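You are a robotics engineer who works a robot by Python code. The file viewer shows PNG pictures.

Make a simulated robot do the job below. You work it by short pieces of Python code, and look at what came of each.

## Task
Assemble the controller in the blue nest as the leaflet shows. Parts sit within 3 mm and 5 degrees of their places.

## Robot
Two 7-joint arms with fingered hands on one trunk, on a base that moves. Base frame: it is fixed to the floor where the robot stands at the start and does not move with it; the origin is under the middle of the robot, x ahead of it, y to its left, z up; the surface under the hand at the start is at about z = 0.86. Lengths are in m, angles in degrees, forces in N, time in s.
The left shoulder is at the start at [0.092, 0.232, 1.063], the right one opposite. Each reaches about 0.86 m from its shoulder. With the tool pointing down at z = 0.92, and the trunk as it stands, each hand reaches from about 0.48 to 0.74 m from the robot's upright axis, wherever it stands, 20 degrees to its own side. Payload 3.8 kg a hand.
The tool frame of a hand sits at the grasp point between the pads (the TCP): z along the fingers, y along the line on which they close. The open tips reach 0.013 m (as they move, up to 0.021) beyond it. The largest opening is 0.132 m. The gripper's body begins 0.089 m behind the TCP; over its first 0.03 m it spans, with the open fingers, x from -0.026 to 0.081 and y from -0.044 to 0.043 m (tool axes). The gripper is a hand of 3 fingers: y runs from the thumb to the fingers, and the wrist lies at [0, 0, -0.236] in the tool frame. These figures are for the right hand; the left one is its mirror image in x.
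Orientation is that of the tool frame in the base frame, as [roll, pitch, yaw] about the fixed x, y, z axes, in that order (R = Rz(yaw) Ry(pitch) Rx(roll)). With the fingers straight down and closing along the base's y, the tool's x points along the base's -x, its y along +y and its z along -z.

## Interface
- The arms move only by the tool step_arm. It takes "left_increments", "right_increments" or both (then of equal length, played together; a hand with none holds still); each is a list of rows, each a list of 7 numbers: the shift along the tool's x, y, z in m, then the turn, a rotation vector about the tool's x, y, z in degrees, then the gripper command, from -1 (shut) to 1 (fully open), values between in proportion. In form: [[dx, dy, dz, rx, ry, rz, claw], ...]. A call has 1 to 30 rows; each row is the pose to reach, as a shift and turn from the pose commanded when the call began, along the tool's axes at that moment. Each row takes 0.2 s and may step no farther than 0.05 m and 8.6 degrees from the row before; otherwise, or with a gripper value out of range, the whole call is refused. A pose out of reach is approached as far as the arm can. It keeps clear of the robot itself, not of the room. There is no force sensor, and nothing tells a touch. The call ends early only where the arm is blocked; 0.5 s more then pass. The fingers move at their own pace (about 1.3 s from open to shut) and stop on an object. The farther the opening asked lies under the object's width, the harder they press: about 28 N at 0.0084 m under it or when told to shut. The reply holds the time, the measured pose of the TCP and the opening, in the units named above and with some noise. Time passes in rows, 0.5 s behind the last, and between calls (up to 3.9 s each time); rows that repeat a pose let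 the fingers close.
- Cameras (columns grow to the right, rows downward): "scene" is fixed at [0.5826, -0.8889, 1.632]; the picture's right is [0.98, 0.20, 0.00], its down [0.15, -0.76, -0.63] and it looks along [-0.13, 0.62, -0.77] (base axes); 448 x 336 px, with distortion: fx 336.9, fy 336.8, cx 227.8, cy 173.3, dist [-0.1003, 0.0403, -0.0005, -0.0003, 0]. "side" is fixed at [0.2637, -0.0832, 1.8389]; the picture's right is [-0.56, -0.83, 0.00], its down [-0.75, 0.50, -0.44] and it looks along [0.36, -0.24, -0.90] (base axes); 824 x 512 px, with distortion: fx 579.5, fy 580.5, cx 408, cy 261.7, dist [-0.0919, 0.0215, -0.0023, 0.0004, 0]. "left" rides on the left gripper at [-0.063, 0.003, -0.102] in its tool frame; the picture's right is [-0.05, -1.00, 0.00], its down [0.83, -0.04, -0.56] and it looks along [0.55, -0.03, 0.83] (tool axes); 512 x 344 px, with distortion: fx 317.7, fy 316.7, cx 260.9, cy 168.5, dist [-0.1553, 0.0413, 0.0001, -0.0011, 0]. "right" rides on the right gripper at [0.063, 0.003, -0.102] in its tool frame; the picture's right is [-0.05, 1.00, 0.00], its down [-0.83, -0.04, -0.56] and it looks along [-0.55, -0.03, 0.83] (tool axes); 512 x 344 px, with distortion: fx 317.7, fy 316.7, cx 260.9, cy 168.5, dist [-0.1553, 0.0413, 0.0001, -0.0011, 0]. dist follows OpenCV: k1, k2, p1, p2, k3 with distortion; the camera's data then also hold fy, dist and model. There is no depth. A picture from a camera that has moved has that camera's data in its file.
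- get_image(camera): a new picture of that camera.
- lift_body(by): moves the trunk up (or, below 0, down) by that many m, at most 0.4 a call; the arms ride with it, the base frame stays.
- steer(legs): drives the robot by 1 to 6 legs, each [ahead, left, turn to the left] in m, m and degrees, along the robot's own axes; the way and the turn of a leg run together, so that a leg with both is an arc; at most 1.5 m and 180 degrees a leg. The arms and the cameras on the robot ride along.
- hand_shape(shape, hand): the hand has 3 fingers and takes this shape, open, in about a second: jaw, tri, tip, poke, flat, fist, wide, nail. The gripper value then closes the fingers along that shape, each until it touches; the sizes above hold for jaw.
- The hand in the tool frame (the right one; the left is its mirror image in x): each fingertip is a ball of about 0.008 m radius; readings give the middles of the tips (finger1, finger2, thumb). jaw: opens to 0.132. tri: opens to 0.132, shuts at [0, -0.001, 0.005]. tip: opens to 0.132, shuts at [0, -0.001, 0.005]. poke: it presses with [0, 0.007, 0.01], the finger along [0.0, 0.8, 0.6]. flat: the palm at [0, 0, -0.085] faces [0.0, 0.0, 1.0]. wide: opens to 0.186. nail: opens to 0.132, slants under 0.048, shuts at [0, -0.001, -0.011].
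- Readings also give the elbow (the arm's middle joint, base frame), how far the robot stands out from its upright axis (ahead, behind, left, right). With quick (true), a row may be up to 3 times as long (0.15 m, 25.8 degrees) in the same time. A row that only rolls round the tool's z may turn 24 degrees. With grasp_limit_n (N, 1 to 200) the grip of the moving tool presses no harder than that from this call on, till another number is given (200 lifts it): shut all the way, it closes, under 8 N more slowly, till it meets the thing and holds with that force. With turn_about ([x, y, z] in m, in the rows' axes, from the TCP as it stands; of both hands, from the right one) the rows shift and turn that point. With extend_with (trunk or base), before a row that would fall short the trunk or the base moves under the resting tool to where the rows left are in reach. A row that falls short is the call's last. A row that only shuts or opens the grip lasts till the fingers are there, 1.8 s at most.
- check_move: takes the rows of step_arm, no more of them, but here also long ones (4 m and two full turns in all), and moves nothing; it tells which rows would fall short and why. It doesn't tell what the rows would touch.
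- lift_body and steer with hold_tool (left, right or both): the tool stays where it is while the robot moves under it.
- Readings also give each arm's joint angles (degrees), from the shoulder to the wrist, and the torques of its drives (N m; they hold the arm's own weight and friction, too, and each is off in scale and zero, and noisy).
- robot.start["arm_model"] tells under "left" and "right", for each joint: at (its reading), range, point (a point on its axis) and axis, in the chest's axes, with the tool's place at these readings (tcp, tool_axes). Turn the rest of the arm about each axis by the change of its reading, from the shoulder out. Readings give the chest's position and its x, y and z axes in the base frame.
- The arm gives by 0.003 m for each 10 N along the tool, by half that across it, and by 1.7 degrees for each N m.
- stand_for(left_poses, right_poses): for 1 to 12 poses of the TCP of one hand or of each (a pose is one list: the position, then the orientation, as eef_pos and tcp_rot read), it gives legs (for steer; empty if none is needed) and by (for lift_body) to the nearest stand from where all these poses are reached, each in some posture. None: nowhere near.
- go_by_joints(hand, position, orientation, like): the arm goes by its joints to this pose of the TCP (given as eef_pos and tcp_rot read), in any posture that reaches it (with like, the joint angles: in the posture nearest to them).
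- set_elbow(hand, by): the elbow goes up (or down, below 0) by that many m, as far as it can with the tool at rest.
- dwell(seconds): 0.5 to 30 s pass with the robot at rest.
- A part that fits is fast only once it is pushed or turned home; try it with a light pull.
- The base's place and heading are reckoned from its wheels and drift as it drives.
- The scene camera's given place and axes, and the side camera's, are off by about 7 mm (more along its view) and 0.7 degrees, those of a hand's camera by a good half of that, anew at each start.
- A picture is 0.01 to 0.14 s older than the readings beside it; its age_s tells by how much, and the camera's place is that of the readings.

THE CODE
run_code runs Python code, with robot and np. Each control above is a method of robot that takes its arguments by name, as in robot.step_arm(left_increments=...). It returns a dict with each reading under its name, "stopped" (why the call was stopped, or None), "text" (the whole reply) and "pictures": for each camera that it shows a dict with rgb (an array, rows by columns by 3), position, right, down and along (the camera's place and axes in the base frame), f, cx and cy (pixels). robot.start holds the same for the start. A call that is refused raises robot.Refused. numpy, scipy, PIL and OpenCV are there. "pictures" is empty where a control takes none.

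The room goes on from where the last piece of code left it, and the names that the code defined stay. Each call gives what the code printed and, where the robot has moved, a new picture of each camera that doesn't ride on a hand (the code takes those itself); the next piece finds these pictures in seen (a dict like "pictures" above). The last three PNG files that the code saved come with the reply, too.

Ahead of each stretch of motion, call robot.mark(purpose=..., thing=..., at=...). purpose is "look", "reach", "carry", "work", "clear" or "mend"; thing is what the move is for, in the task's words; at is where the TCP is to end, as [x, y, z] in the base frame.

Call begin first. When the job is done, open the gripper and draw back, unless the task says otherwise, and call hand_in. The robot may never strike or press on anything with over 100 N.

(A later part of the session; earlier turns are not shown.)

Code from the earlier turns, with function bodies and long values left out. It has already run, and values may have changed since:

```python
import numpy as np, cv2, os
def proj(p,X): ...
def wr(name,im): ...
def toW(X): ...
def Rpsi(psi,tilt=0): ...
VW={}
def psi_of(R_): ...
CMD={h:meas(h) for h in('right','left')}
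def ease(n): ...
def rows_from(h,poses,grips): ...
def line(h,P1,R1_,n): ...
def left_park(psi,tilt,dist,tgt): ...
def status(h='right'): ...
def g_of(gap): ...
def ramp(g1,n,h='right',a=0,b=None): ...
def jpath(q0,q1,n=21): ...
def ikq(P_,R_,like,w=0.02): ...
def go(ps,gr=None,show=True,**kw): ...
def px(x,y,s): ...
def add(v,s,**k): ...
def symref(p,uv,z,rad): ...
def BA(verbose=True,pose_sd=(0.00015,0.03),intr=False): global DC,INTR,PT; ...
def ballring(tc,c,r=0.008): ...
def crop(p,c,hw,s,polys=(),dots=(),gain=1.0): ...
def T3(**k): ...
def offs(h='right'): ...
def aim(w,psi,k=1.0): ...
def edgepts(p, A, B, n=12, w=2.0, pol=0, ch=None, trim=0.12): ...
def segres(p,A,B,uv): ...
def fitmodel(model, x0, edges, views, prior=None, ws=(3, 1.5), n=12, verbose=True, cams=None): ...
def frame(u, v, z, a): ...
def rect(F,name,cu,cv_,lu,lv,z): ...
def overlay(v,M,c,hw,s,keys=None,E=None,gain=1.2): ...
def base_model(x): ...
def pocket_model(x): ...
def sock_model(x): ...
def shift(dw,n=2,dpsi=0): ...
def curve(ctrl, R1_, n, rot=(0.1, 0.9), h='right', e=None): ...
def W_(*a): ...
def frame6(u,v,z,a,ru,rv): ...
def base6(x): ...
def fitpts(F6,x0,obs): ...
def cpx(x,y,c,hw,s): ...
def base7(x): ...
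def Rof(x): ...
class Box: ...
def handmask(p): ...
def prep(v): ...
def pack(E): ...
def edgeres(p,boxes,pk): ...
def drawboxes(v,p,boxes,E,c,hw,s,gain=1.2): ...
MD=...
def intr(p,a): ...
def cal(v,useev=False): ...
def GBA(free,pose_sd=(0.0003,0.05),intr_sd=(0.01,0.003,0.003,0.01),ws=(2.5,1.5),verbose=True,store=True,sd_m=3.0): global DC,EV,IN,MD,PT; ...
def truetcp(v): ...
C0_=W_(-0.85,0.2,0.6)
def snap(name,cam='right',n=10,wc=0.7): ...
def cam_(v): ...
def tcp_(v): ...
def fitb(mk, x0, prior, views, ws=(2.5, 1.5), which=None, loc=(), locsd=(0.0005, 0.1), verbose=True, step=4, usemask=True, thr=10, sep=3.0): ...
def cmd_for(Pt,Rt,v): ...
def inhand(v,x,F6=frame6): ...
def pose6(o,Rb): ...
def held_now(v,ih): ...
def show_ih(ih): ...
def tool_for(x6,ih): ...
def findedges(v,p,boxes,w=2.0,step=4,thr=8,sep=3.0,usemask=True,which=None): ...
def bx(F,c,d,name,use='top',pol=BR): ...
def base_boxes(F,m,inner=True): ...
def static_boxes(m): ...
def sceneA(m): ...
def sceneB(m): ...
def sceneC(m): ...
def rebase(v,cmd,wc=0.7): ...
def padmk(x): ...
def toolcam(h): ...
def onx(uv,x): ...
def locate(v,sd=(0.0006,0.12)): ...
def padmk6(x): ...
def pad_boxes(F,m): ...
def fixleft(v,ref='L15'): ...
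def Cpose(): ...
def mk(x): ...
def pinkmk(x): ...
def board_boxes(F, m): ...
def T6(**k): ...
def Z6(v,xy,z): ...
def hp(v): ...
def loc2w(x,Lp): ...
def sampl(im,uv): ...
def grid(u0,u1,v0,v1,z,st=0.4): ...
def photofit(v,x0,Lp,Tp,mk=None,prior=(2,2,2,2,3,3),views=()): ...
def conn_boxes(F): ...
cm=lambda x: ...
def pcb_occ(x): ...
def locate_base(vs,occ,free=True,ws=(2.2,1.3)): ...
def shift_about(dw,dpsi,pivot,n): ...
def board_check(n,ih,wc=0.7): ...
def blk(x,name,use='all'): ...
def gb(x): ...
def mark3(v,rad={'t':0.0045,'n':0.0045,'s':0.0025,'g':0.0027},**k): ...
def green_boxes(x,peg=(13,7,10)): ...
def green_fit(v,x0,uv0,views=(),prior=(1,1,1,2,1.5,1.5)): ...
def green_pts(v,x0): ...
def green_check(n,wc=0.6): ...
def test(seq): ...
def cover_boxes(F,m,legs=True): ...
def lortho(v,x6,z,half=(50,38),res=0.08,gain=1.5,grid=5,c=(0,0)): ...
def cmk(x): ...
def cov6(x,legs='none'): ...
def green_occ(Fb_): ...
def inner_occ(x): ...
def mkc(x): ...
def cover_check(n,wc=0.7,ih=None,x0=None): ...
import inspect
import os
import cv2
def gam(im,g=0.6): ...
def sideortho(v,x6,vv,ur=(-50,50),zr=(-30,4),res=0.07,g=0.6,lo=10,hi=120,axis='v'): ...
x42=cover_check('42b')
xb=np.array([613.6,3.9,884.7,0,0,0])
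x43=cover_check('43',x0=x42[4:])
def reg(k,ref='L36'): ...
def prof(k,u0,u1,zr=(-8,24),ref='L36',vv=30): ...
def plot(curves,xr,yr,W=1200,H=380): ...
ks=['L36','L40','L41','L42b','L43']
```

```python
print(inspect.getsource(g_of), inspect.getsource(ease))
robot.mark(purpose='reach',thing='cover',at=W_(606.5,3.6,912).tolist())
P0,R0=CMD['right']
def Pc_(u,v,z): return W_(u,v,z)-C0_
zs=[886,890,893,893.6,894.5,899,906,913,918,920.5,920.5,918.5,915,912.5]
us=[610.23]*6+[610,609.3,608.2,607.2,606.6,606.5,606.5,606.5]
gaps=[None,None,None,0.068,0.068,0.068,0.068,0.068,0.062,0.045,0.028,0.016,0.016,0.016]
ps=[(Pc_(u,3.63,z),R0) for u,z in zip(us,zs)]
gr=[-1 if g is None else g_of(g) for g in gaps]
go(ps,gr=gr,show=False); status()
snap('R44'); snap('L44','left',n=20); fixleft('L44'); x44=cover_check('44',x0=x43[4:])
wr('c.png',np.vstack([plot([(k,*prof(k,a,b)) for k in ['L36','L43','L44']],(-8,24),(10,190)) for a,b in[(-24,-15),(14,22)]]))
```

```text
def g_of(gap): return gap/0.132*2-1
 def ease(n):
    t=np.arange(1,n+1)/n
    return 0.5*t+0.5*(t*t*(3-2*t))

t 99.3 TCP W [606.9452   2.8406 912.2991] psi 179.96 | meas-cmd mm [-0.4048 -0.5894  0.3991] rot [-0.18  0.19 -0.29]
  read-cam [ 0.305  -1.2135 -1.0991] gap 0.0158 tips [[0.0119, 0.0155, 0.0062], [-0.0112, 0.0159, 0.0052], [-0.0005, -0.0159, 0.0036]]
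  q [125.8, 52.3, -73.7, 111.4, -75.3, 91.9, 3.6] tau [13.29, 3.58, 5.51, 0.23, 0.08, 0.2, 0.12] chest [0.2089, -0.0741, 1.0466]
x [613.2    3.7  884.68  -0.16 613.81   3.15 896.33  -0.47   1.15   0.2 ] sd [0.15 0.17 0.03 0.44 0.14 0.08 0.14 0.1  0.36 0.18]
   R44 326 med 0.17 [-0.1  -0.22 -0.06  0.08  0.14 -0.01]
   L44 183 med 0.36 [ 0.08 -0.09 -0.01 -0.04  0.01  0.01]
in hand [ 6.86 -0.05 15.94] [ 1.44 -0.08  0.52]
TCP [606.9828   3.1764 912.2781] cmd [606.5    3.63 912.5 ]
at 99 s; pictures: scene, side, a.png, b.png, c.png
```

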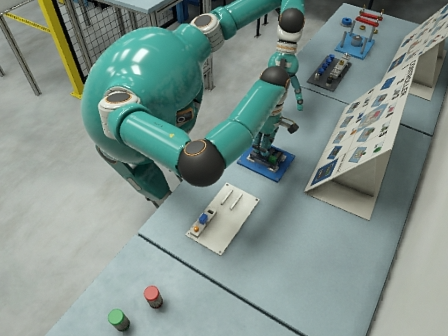

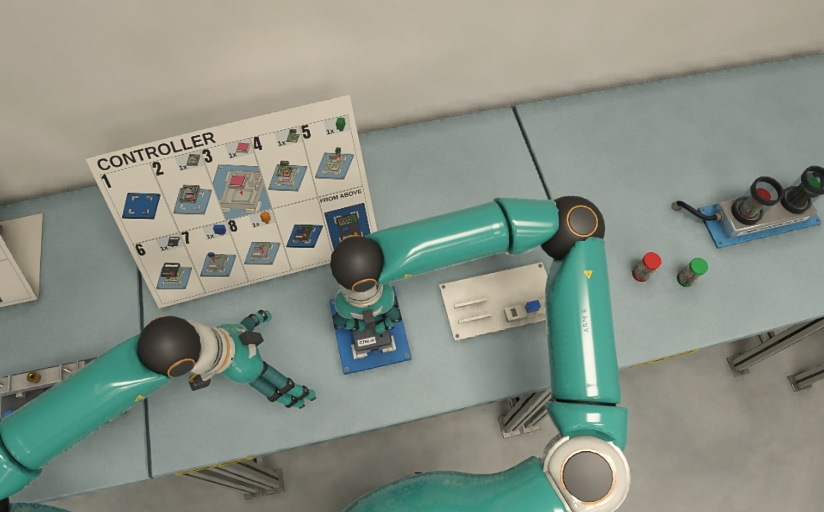

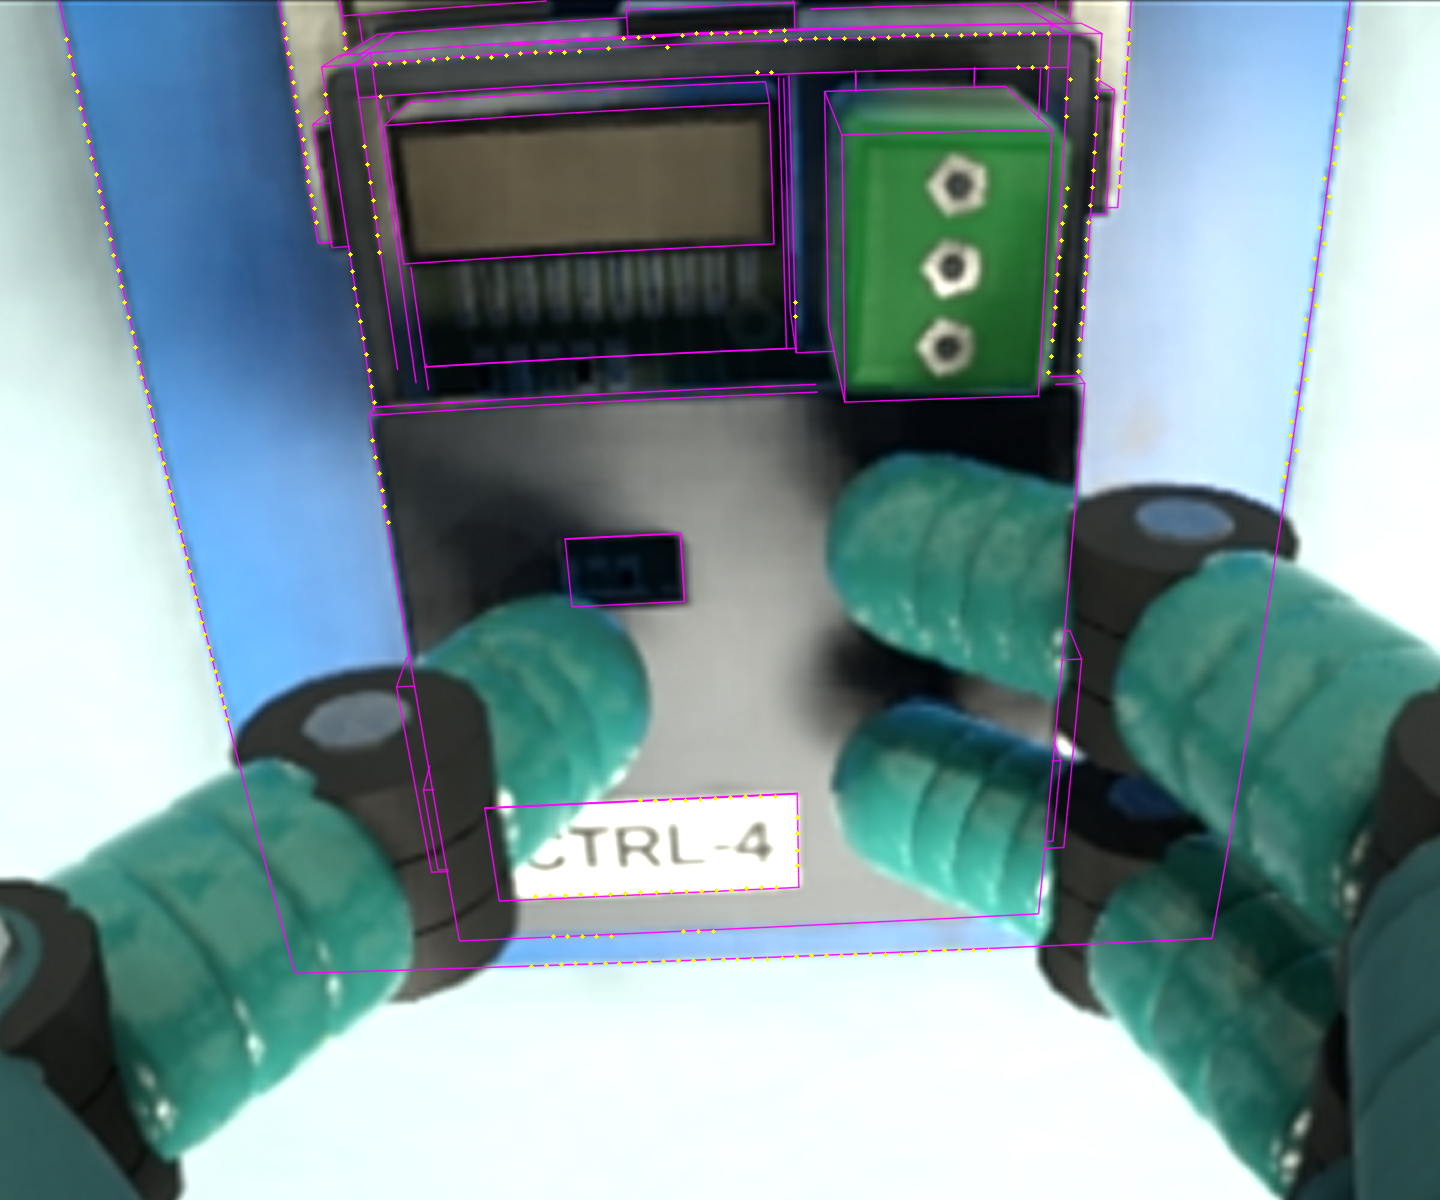

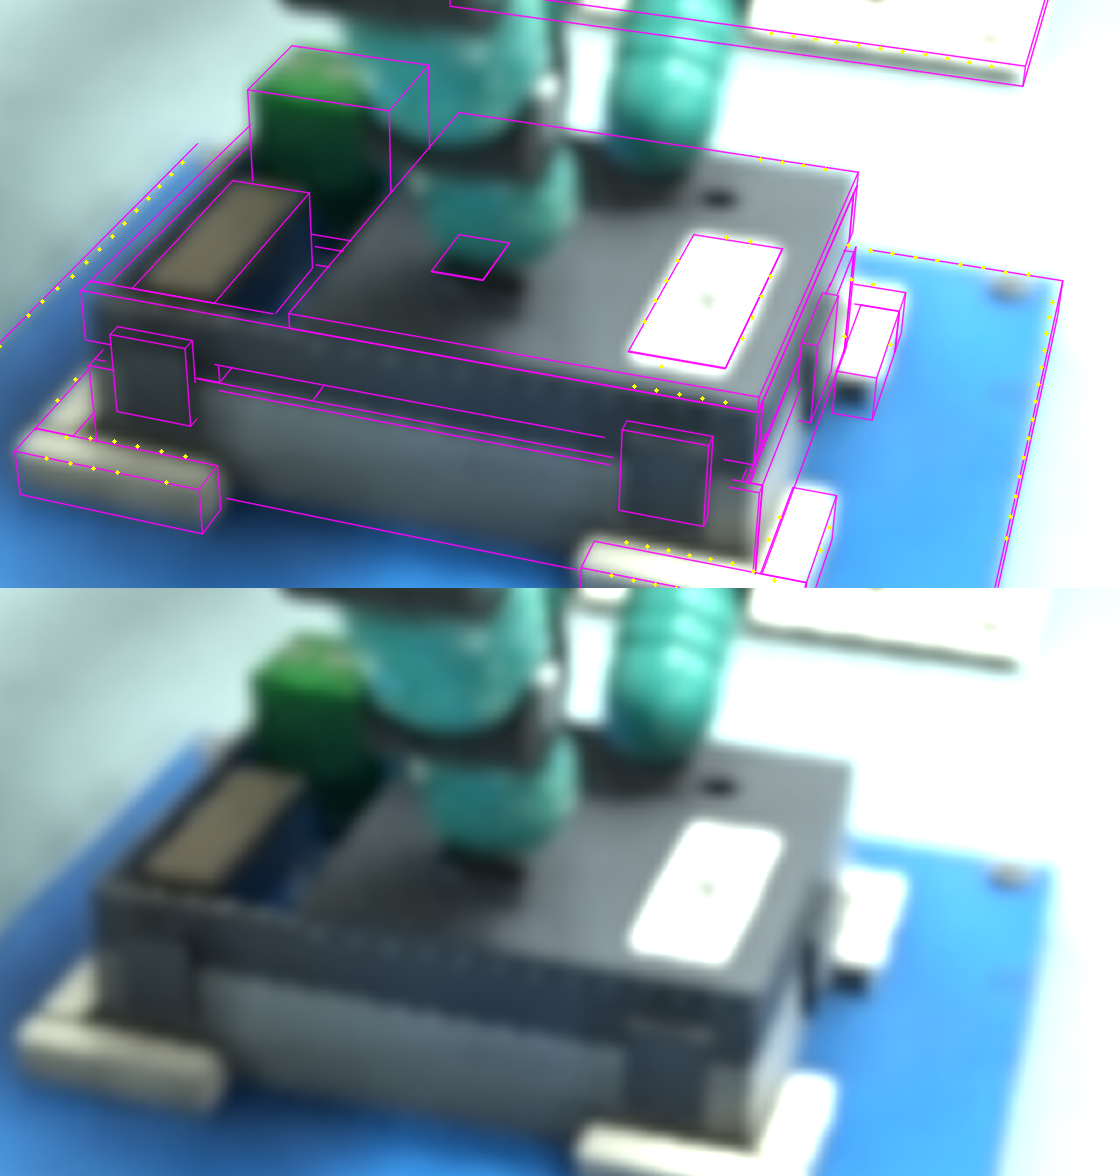

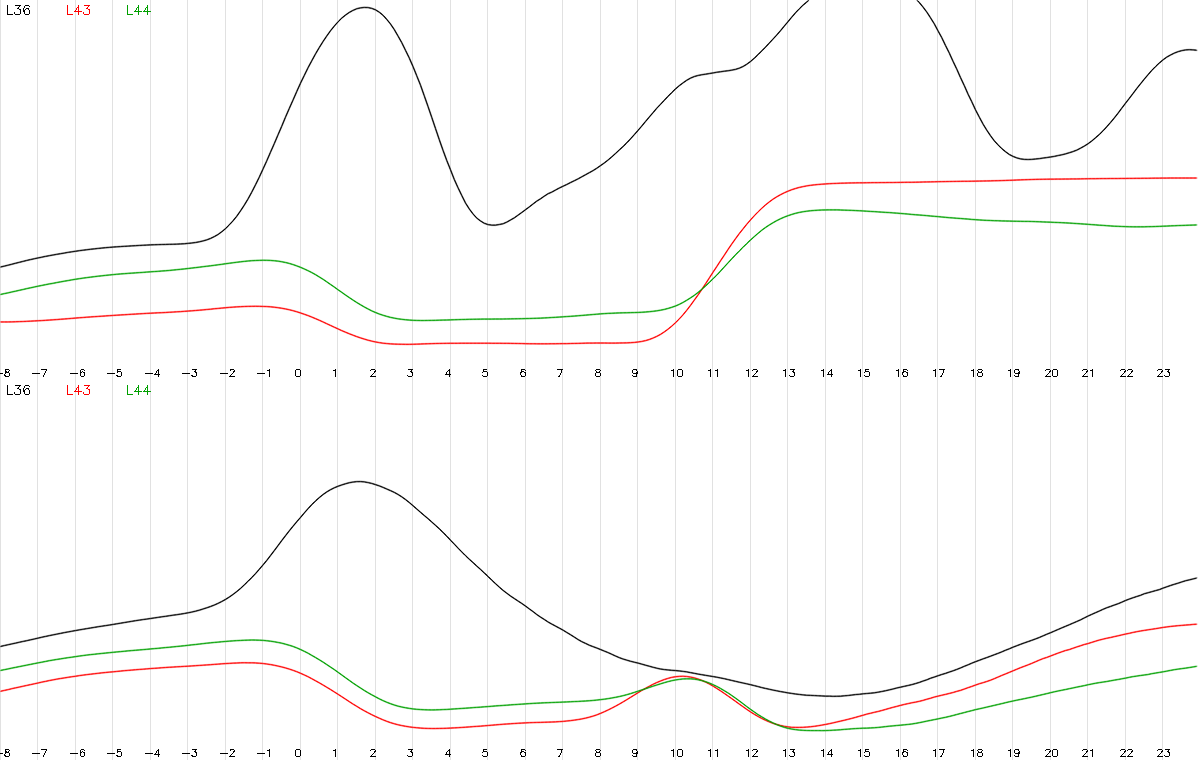

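```python
robot.mark(purpose='work',thing='cover',at=W_(606.5,3.6,896).tolist())
go(shift((0,0,-16.5),6,0),show=False); status()
snap('R45',wc=0.0); snap('L45','left',n=20); fixleft('L45'); x45=cover_check('45',x0=x43[4:])
wr('c.png',np.vstack([plot([(k,*prof(k,a,b)) for k in ['L36','L44','L45']],(-8,24),(10,190)) for a,b in[(-24,-15),(14,22)]]))
```

```text
t 101.0 TCP W [606.2178   3.6731 909.401 ] psi 179.93 | meas-cmd mm [-1.1322  0.2431 14.001 ] rot [-0.03 -0.18 -0.32]
  read-cam [ 2.2111 -0.0939 -1.601 ] gap 0.0192 tips [[0.0115, 0.016, 0.0041], [-0.0118, 0.0175, 0.0048], [0.0004, -0.0162, 0.0041]]
  q [125.3, 52.1, -73.7, 111.6, -76.2, 91.5, 3.9] tau [3.83, -0.89, -1.87, 2.12, -0.07, -0.62, 0.18] chest [0.2076, -0.074, 1.0476]
x [614.69   4.17 884.68  -0.31 613.74   3.48 895.99  -0.35   0.51   0.12] sd [0.2  0.17 0.03 0.41 0.15 0.08 0.14 0.11 0.4  0.18]
   R45 315 med 0.21 [-0.43 -0.57  0.1   0.09  0.05 -0.05]
   L45 172 med 0.34 [-0.76  0.06 -0.09 -0.01 -0.06  0.03]
in hand [ 6.88  0.5  12.95] [ 0.56 -0.39  0.35]
TCP [606.8063   3.9834 908.9081] cmd [606.5    3.63 896.  ]
at 101 s; pictures: scene, side, a.png, b.png, c.png
```

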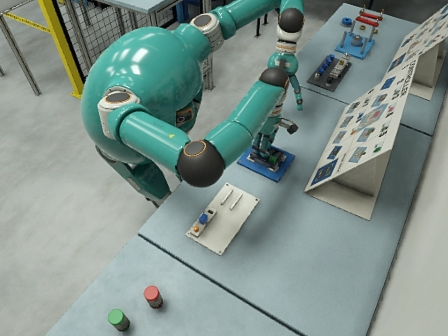

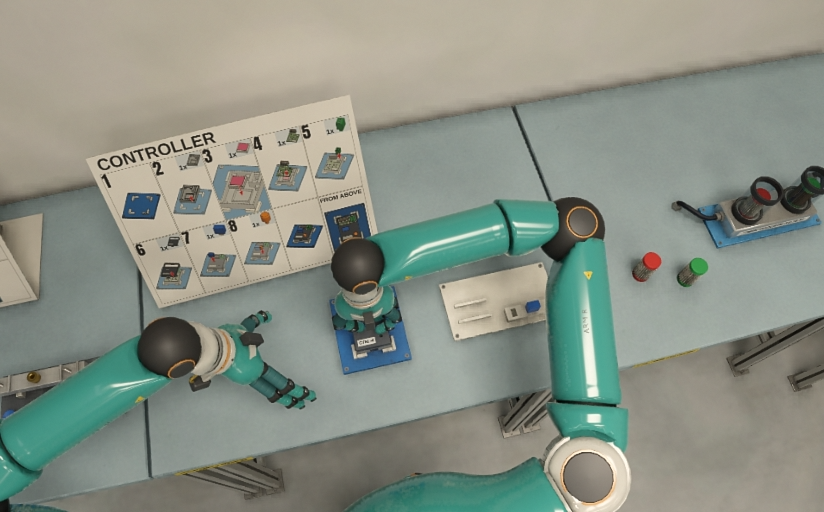

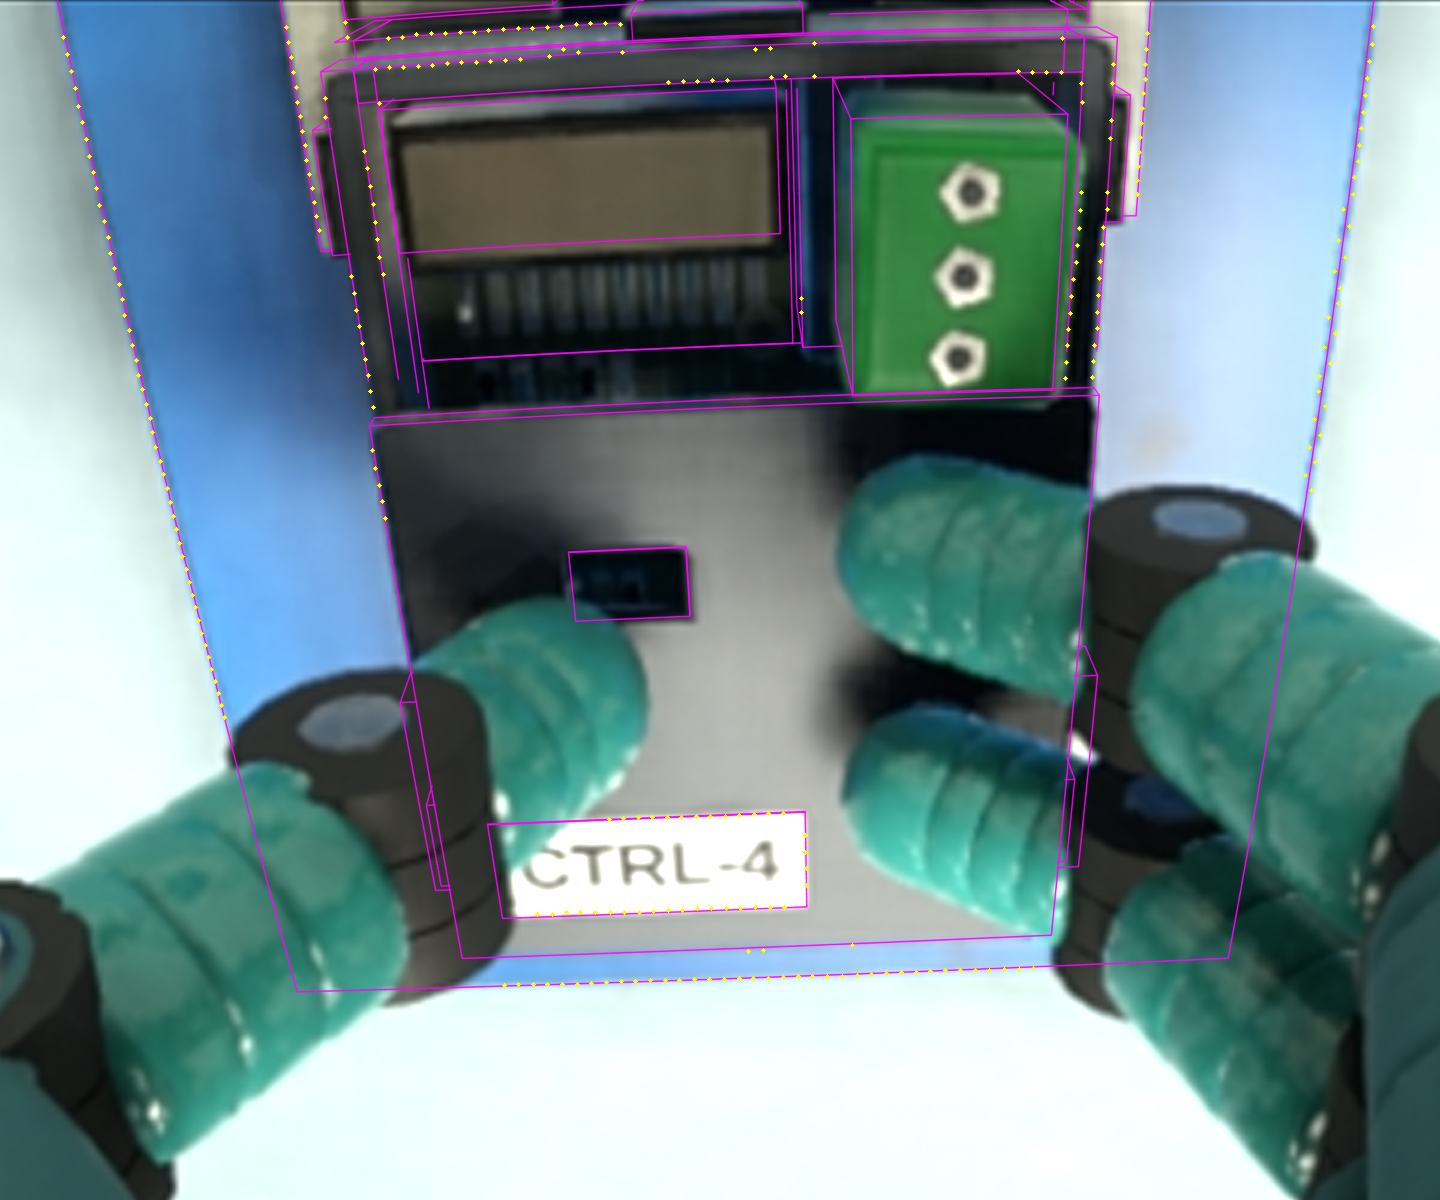

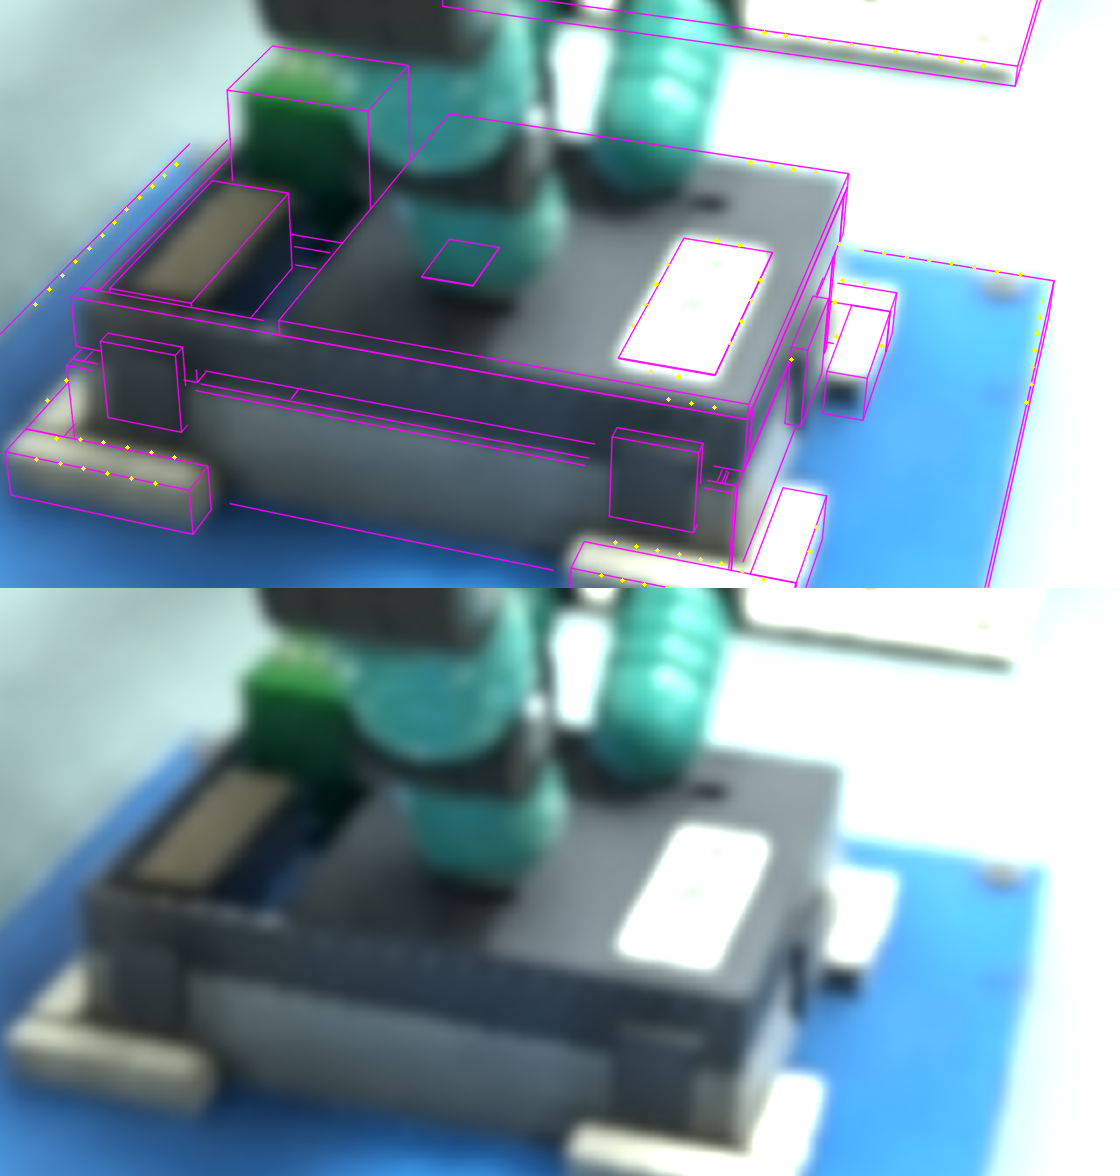

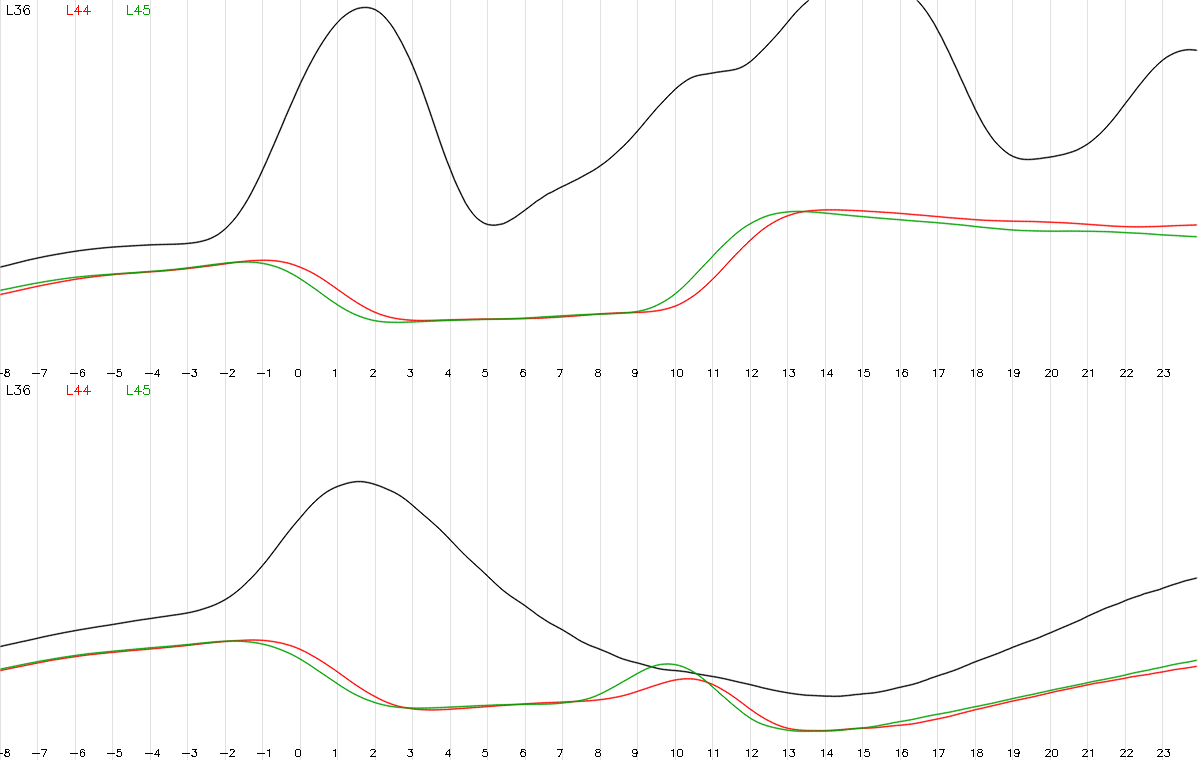

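```python
def profc(k,u0,u1,zr,ch,vv=30):
    w,cc=reg(k,'L36')
    zz=np.arange(zr[0],zr[1],0.1); uu=np.linspace(u0,u1,25); U,Z=np.meshgrid(uu,zz)
    P=loc2w(xb,np.stack([U,np.full_like(U,vv),Z],-1).reshape(-1,3)); p=proj(cam_('L36'),P); p=p@w[:,:2].T+w[:,2]
    I=np.asarray(VW[k]['rgb'],np.float32); s=cv2.remap(I,p[:,0].reshape(U.shape).astype(np.float32),p[:,1].reshape(U.shape).astype(np.float32),cv2.INTER_CUBIC)
    return zz,s.mean(1)@np.array(ch)
ks=['L35','L36','L40','L44','L45']
wr('a.png',np.vstack([plot([(k,*profc(k,-18,14,(-22,14),ch)) for k in ks],(-22,14),yr) for ch,yr in[((1,0,0),(0,180)),((-1,0,1),(-30,80))]]+[plot([(k,*profc(k,-38,-28,(-26,10),(1,0,0))) for k in ks],(-26,10),(0,250))]))
for k in ks:
    for ch,rng in[((1,0,0),(-19,-13)),((1,0,0),(-3,3)),((1,0,0),(8,14))]:
        z,y=profc(k,-18,14,(-22,15),ch); d=np.gradient(cv2.GaussianBlur(y[:,None],(0,0),4)[:,0]); m=(z>rng[0])&(z<rng[1])
        i=np.argmax(np.abs(d[m])); print(k,rng,'%.2f %.2f'%(z[m][i],d[m][i]),end=' | ')
    print()
```

```text
L35 (-19, -13) -18.40 -0.70 | L35 (-3, 3) -0.40 3.11 | L35 (8, 14) 10.40 -0.82 | 
L36 (-19, -13) -18.70 -0.61 | L36 (-3, 3) -0.70 3.75 | L36 (8, 14) 9.30 -0.73 | 
L40 (-19, -13) -15.00 0.57 | L40 (-3, 3) 0.60 -0.74 | L40 (8, 14) 8.00 0.16 | 
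L44 (-19, -13) -13.80 0.55 | L44 (-3, 3) 1.10 -1.18 | L44 (8, 14) 11.70 0.30 | 
L45 (-19, -13) -13.60 0.47 | L45 (-3, 3) 0.60 -1.18 | L45 (8, 14) 10.50 0.15 |
at 101 s; pictures: a.png
```

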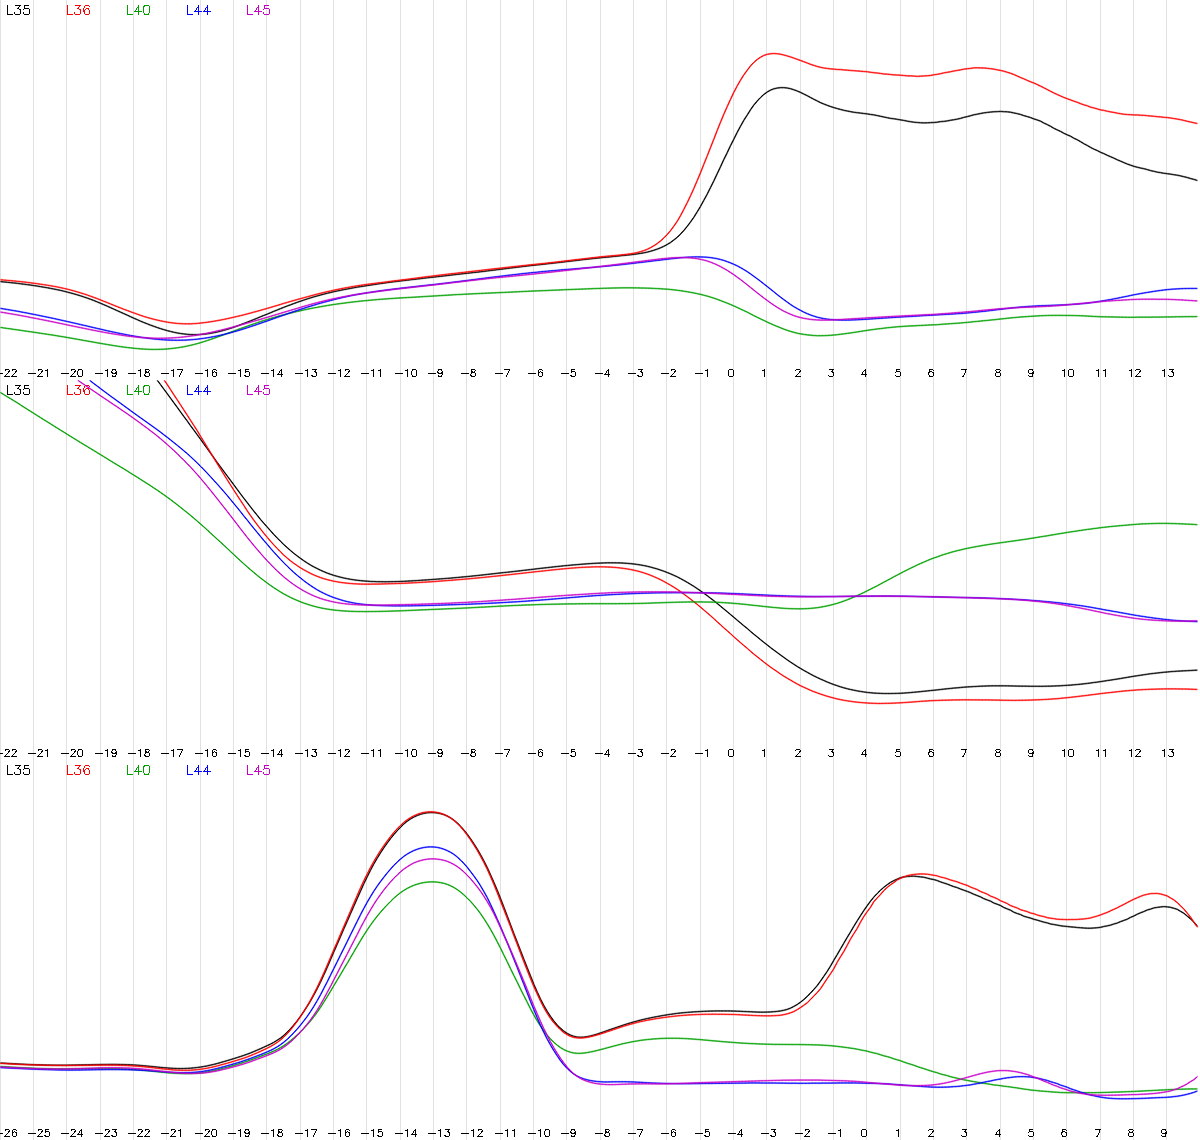

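```python
robot.mark(purpose='reach',thing='blue block',at=W_(579.5,-282.85,896).tolist())
ctrl=[Pc_(606.5,3.6,925),Pc_(604,-5,950),Pc_(590,-140,958),Pc_(579.5,-278,952),Pc_(579.5,-282.85,928),Pc_(579.5,-282.85,896)]
ps=curve(ctrl,Rpsi(89.4),26,rot=(0.2,0.8))
for p,R in ps: print(np.round(toW(p+C0_)*1000,1),round(psi_of(R),1))
gr=ramp(g_of(0.030),26,a=6,b=14)
print(robot.check_move(right_increments=rows_from('right',ps,gr))['text'][:300])
```

```text
[606.5   3.6 900.2] 180.2
[606.5   3.5 906.8] 180.2
[606.3   3.  915.7] 180.2
[606.    1.8 926.5] 180.2
[605.1  -1.3 938.8] 180.2
[603.4 -13.4 945.9] 177.2
[601.7 -28.7 949.5] 172.6
[599.8 -45.5 951.8] 167.4
[597.9 -63.4 953.4] 161.6
[596.  -82.2 954.5] 155.3
[ 594.1 -101.6  955.4] 148.6
[ 592.2 -121.4  956. ] 141.8
[ 590.3 -141.4  956.3] 134.8
[ 588.6 -161.5  956.2] 127.9
[ 586.9 -181.3  955.9] 121.0
[ 585.4 -200.7  955.3] 114.4
[ 583.9 -219.5  954.5] 108.1
[ 582.6 -237.5  953.1] 102.3
[ 581.3 -254.4  951. ] 97.0
[ 580.2 -269.8  947.6] 92.5
[ 579.5 -280.6  939.2] 89.4
[ 579.5 -282.   926.6] 89.4
[ 579.5 -282.6  915.7] 89.4
[ 579.5 -282.8  906.8] 89.4
[ 579.5 -282.8  900.2] 89.4
[ 579.5 -282.8  896. ] 89.4
every row is in reach
right fingertips at the last pose, as now bent (base frame): [[0.421, -0.478, 0.891], [0.429, -0.455, 0.891], [0.455, -0.478, 0.892]]
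at 101 s; pictures: scene, side
```

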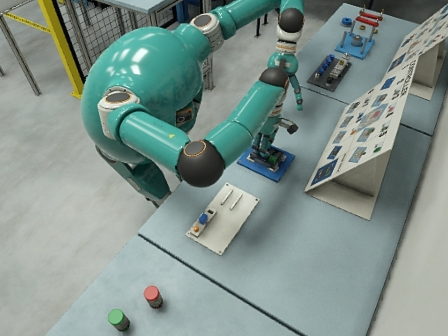

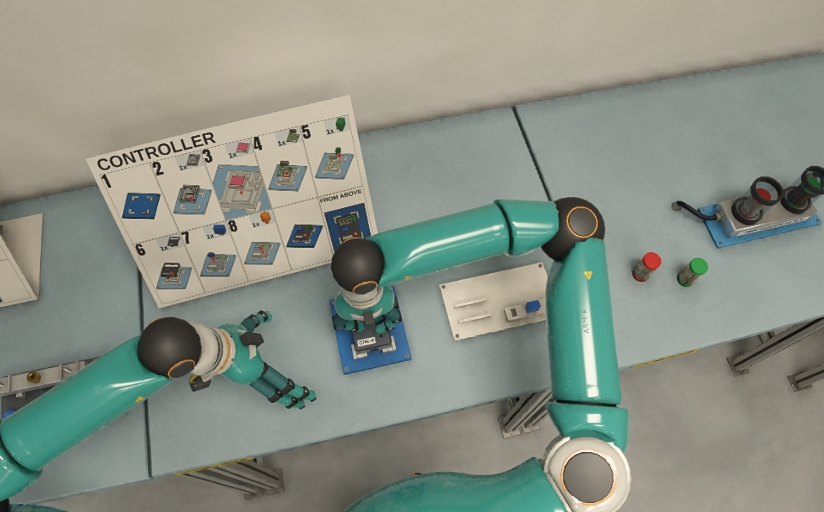

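```python
go(ps,gr=gr,show=False); status()
snap('R46',n=20); snap('L46','left',n=20); fixleft('L46')
wr('a.png',crop(VW['R46'],(256,172),(256,172),3))
wr('b.png',crop(VW['L46'],(256,150),(110,90),6,gain=1.3)[::-1,::-1])
```

```text
t 106.7 TCP W [ 580.3786 -282.8167  895.1287] psi 89.34 | meas-cmd mm [ 0.0286  0.2333 -0.2713] rot [ 0.03 -0.01 -0.06]
  read-cam [-0.1451 -0.6756 -0.6287] gap 0.0295 tips [[0.0125, 0.0222, 0.0061], [-0.0117, 0.0238, 0.0047], [-0.0005, -0.024, 0.004]]
  q [112.3, 107.8, -74.1, 132.4, -73.2, 86.0, 57.3] tau [4.96, 3.03, 4.93, -0.41, -0.03, 0.05, 0.1] chest [0.2085, -0.0742, 1.0523]
at 107 s; pictures: scene, side, a.png, b.png
```

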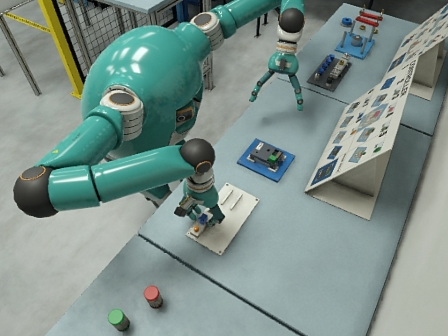

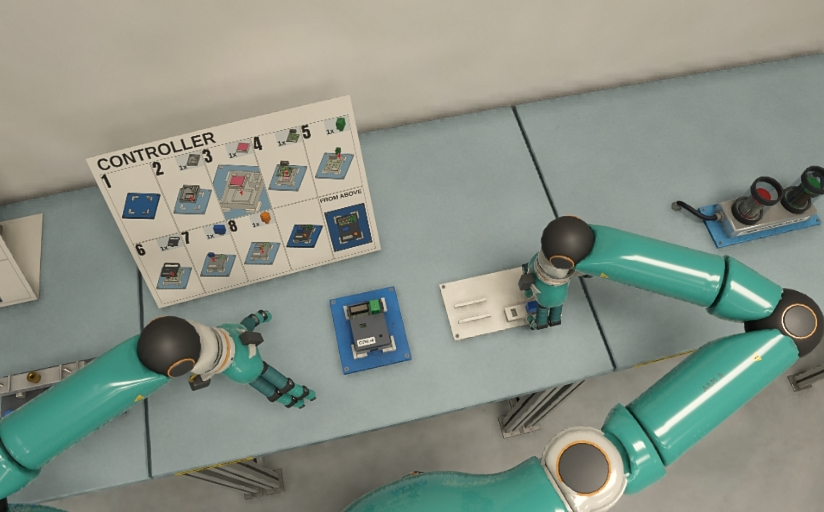

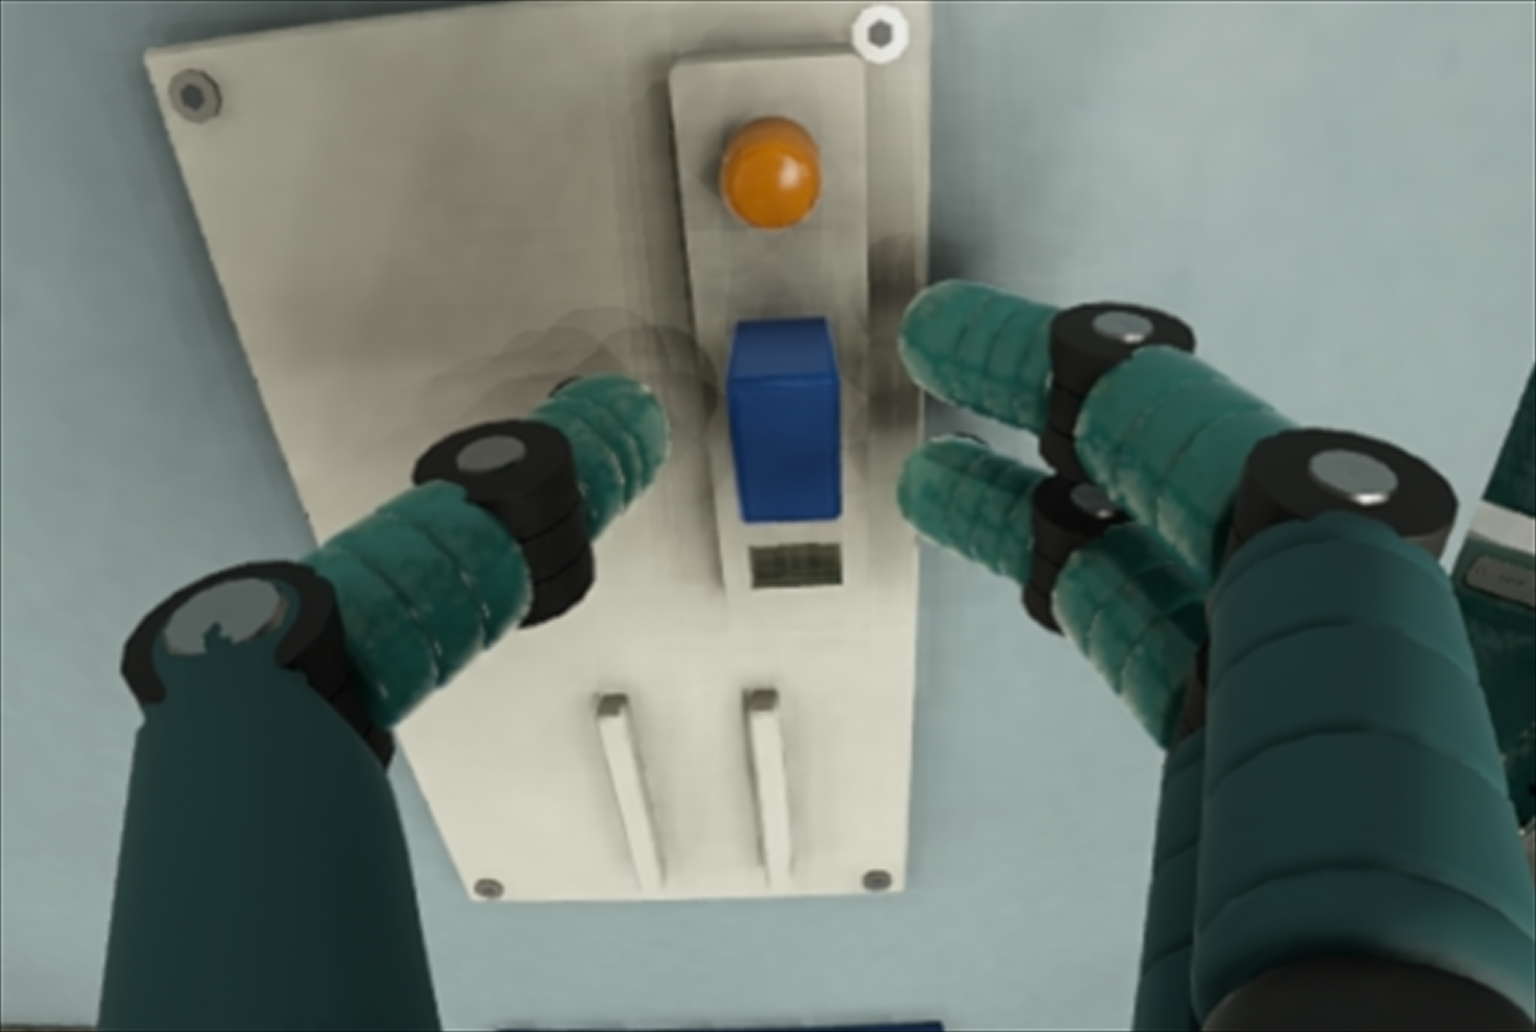

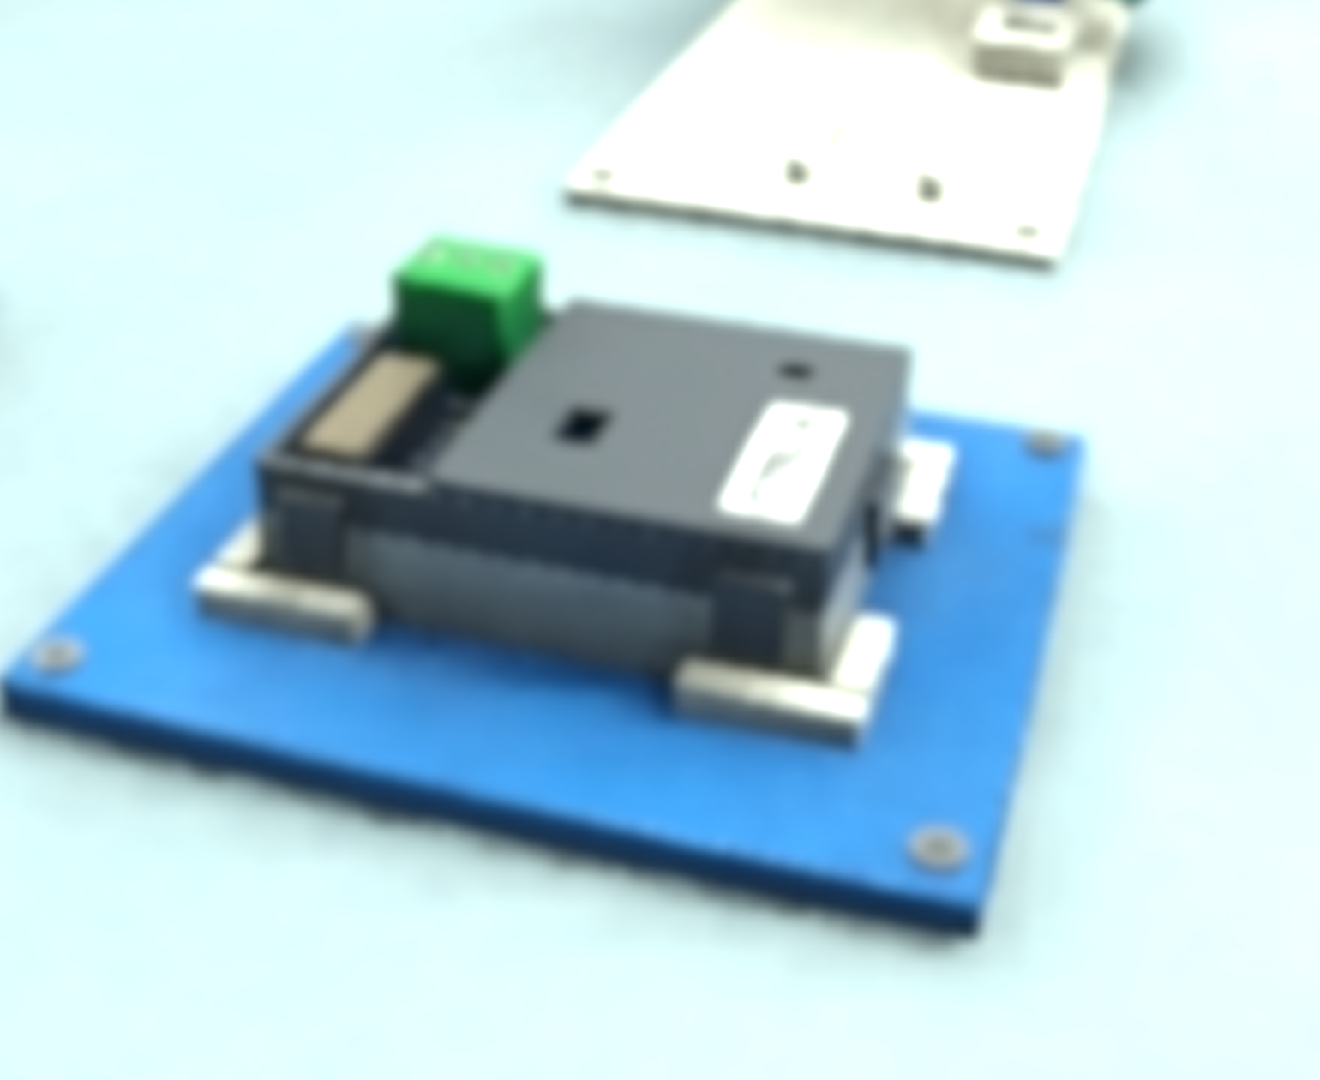

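```python
print([k for k in VW if k[0]=='R' and 0<proj(cam_(k),W_(579.5,-314.5,890))[0]<512 and 0<proj(cam_(k),W_(579.5,-314.5,890))[1]<344])
print([k for k in VW if k[0]=='R' and 0<proj(cam_(k),W_(579.5,-283,890))[0]<512 and 0<proj(cam_(k),W_(579.5,-283,890))[1]<344])
def mkblue(x): return static_boxes(MD)+blk(x,'blue')
xB,E,B=fitb(mkblue,[579.5,-282.85,898.2,-0.8,13.5,22,19],[1,1,0.5,1,0.5,0.5,1],['R46'],ws=(2.5,1.3),step=2,sep=2.0,loc=('R46',),locsd=(0.0005,0.1))
print(inhand('R46',np.r_[xB[:4],0,0])[0]*1000, toW(tcp_('R46')[0])*1000)
wr('a.png',drawboxes('R46',cam_('R46'),B,E['R46'],(258,115),(80,95),6,1.3))
os.remove('b.png')
```

```text
['R1', 'R2', 'R3', 'R4', 'R5', 'R16', 'R17', 'R18', 'R46']
['R1', 'R2', 'R3', 'R4', 'R5', 'R16', 'R17', 'R18', 'R29', 'R30', 'R31', 'R46']
x [ 579.42 -283.    898.05   -0.15   13.34   21.64   17.33] sd [0.12 0.34 0.49 0.38 0.12 0.16 0.28]
   R46 367 med 0.19 [ 0.3   0.37  0.57  0.08 -0.03  0.03]
[ 0.6559  0.1292 -2.6714] [ 579.5551 -282.353   895.375 ]
at 107 s; pictures: a.png
```

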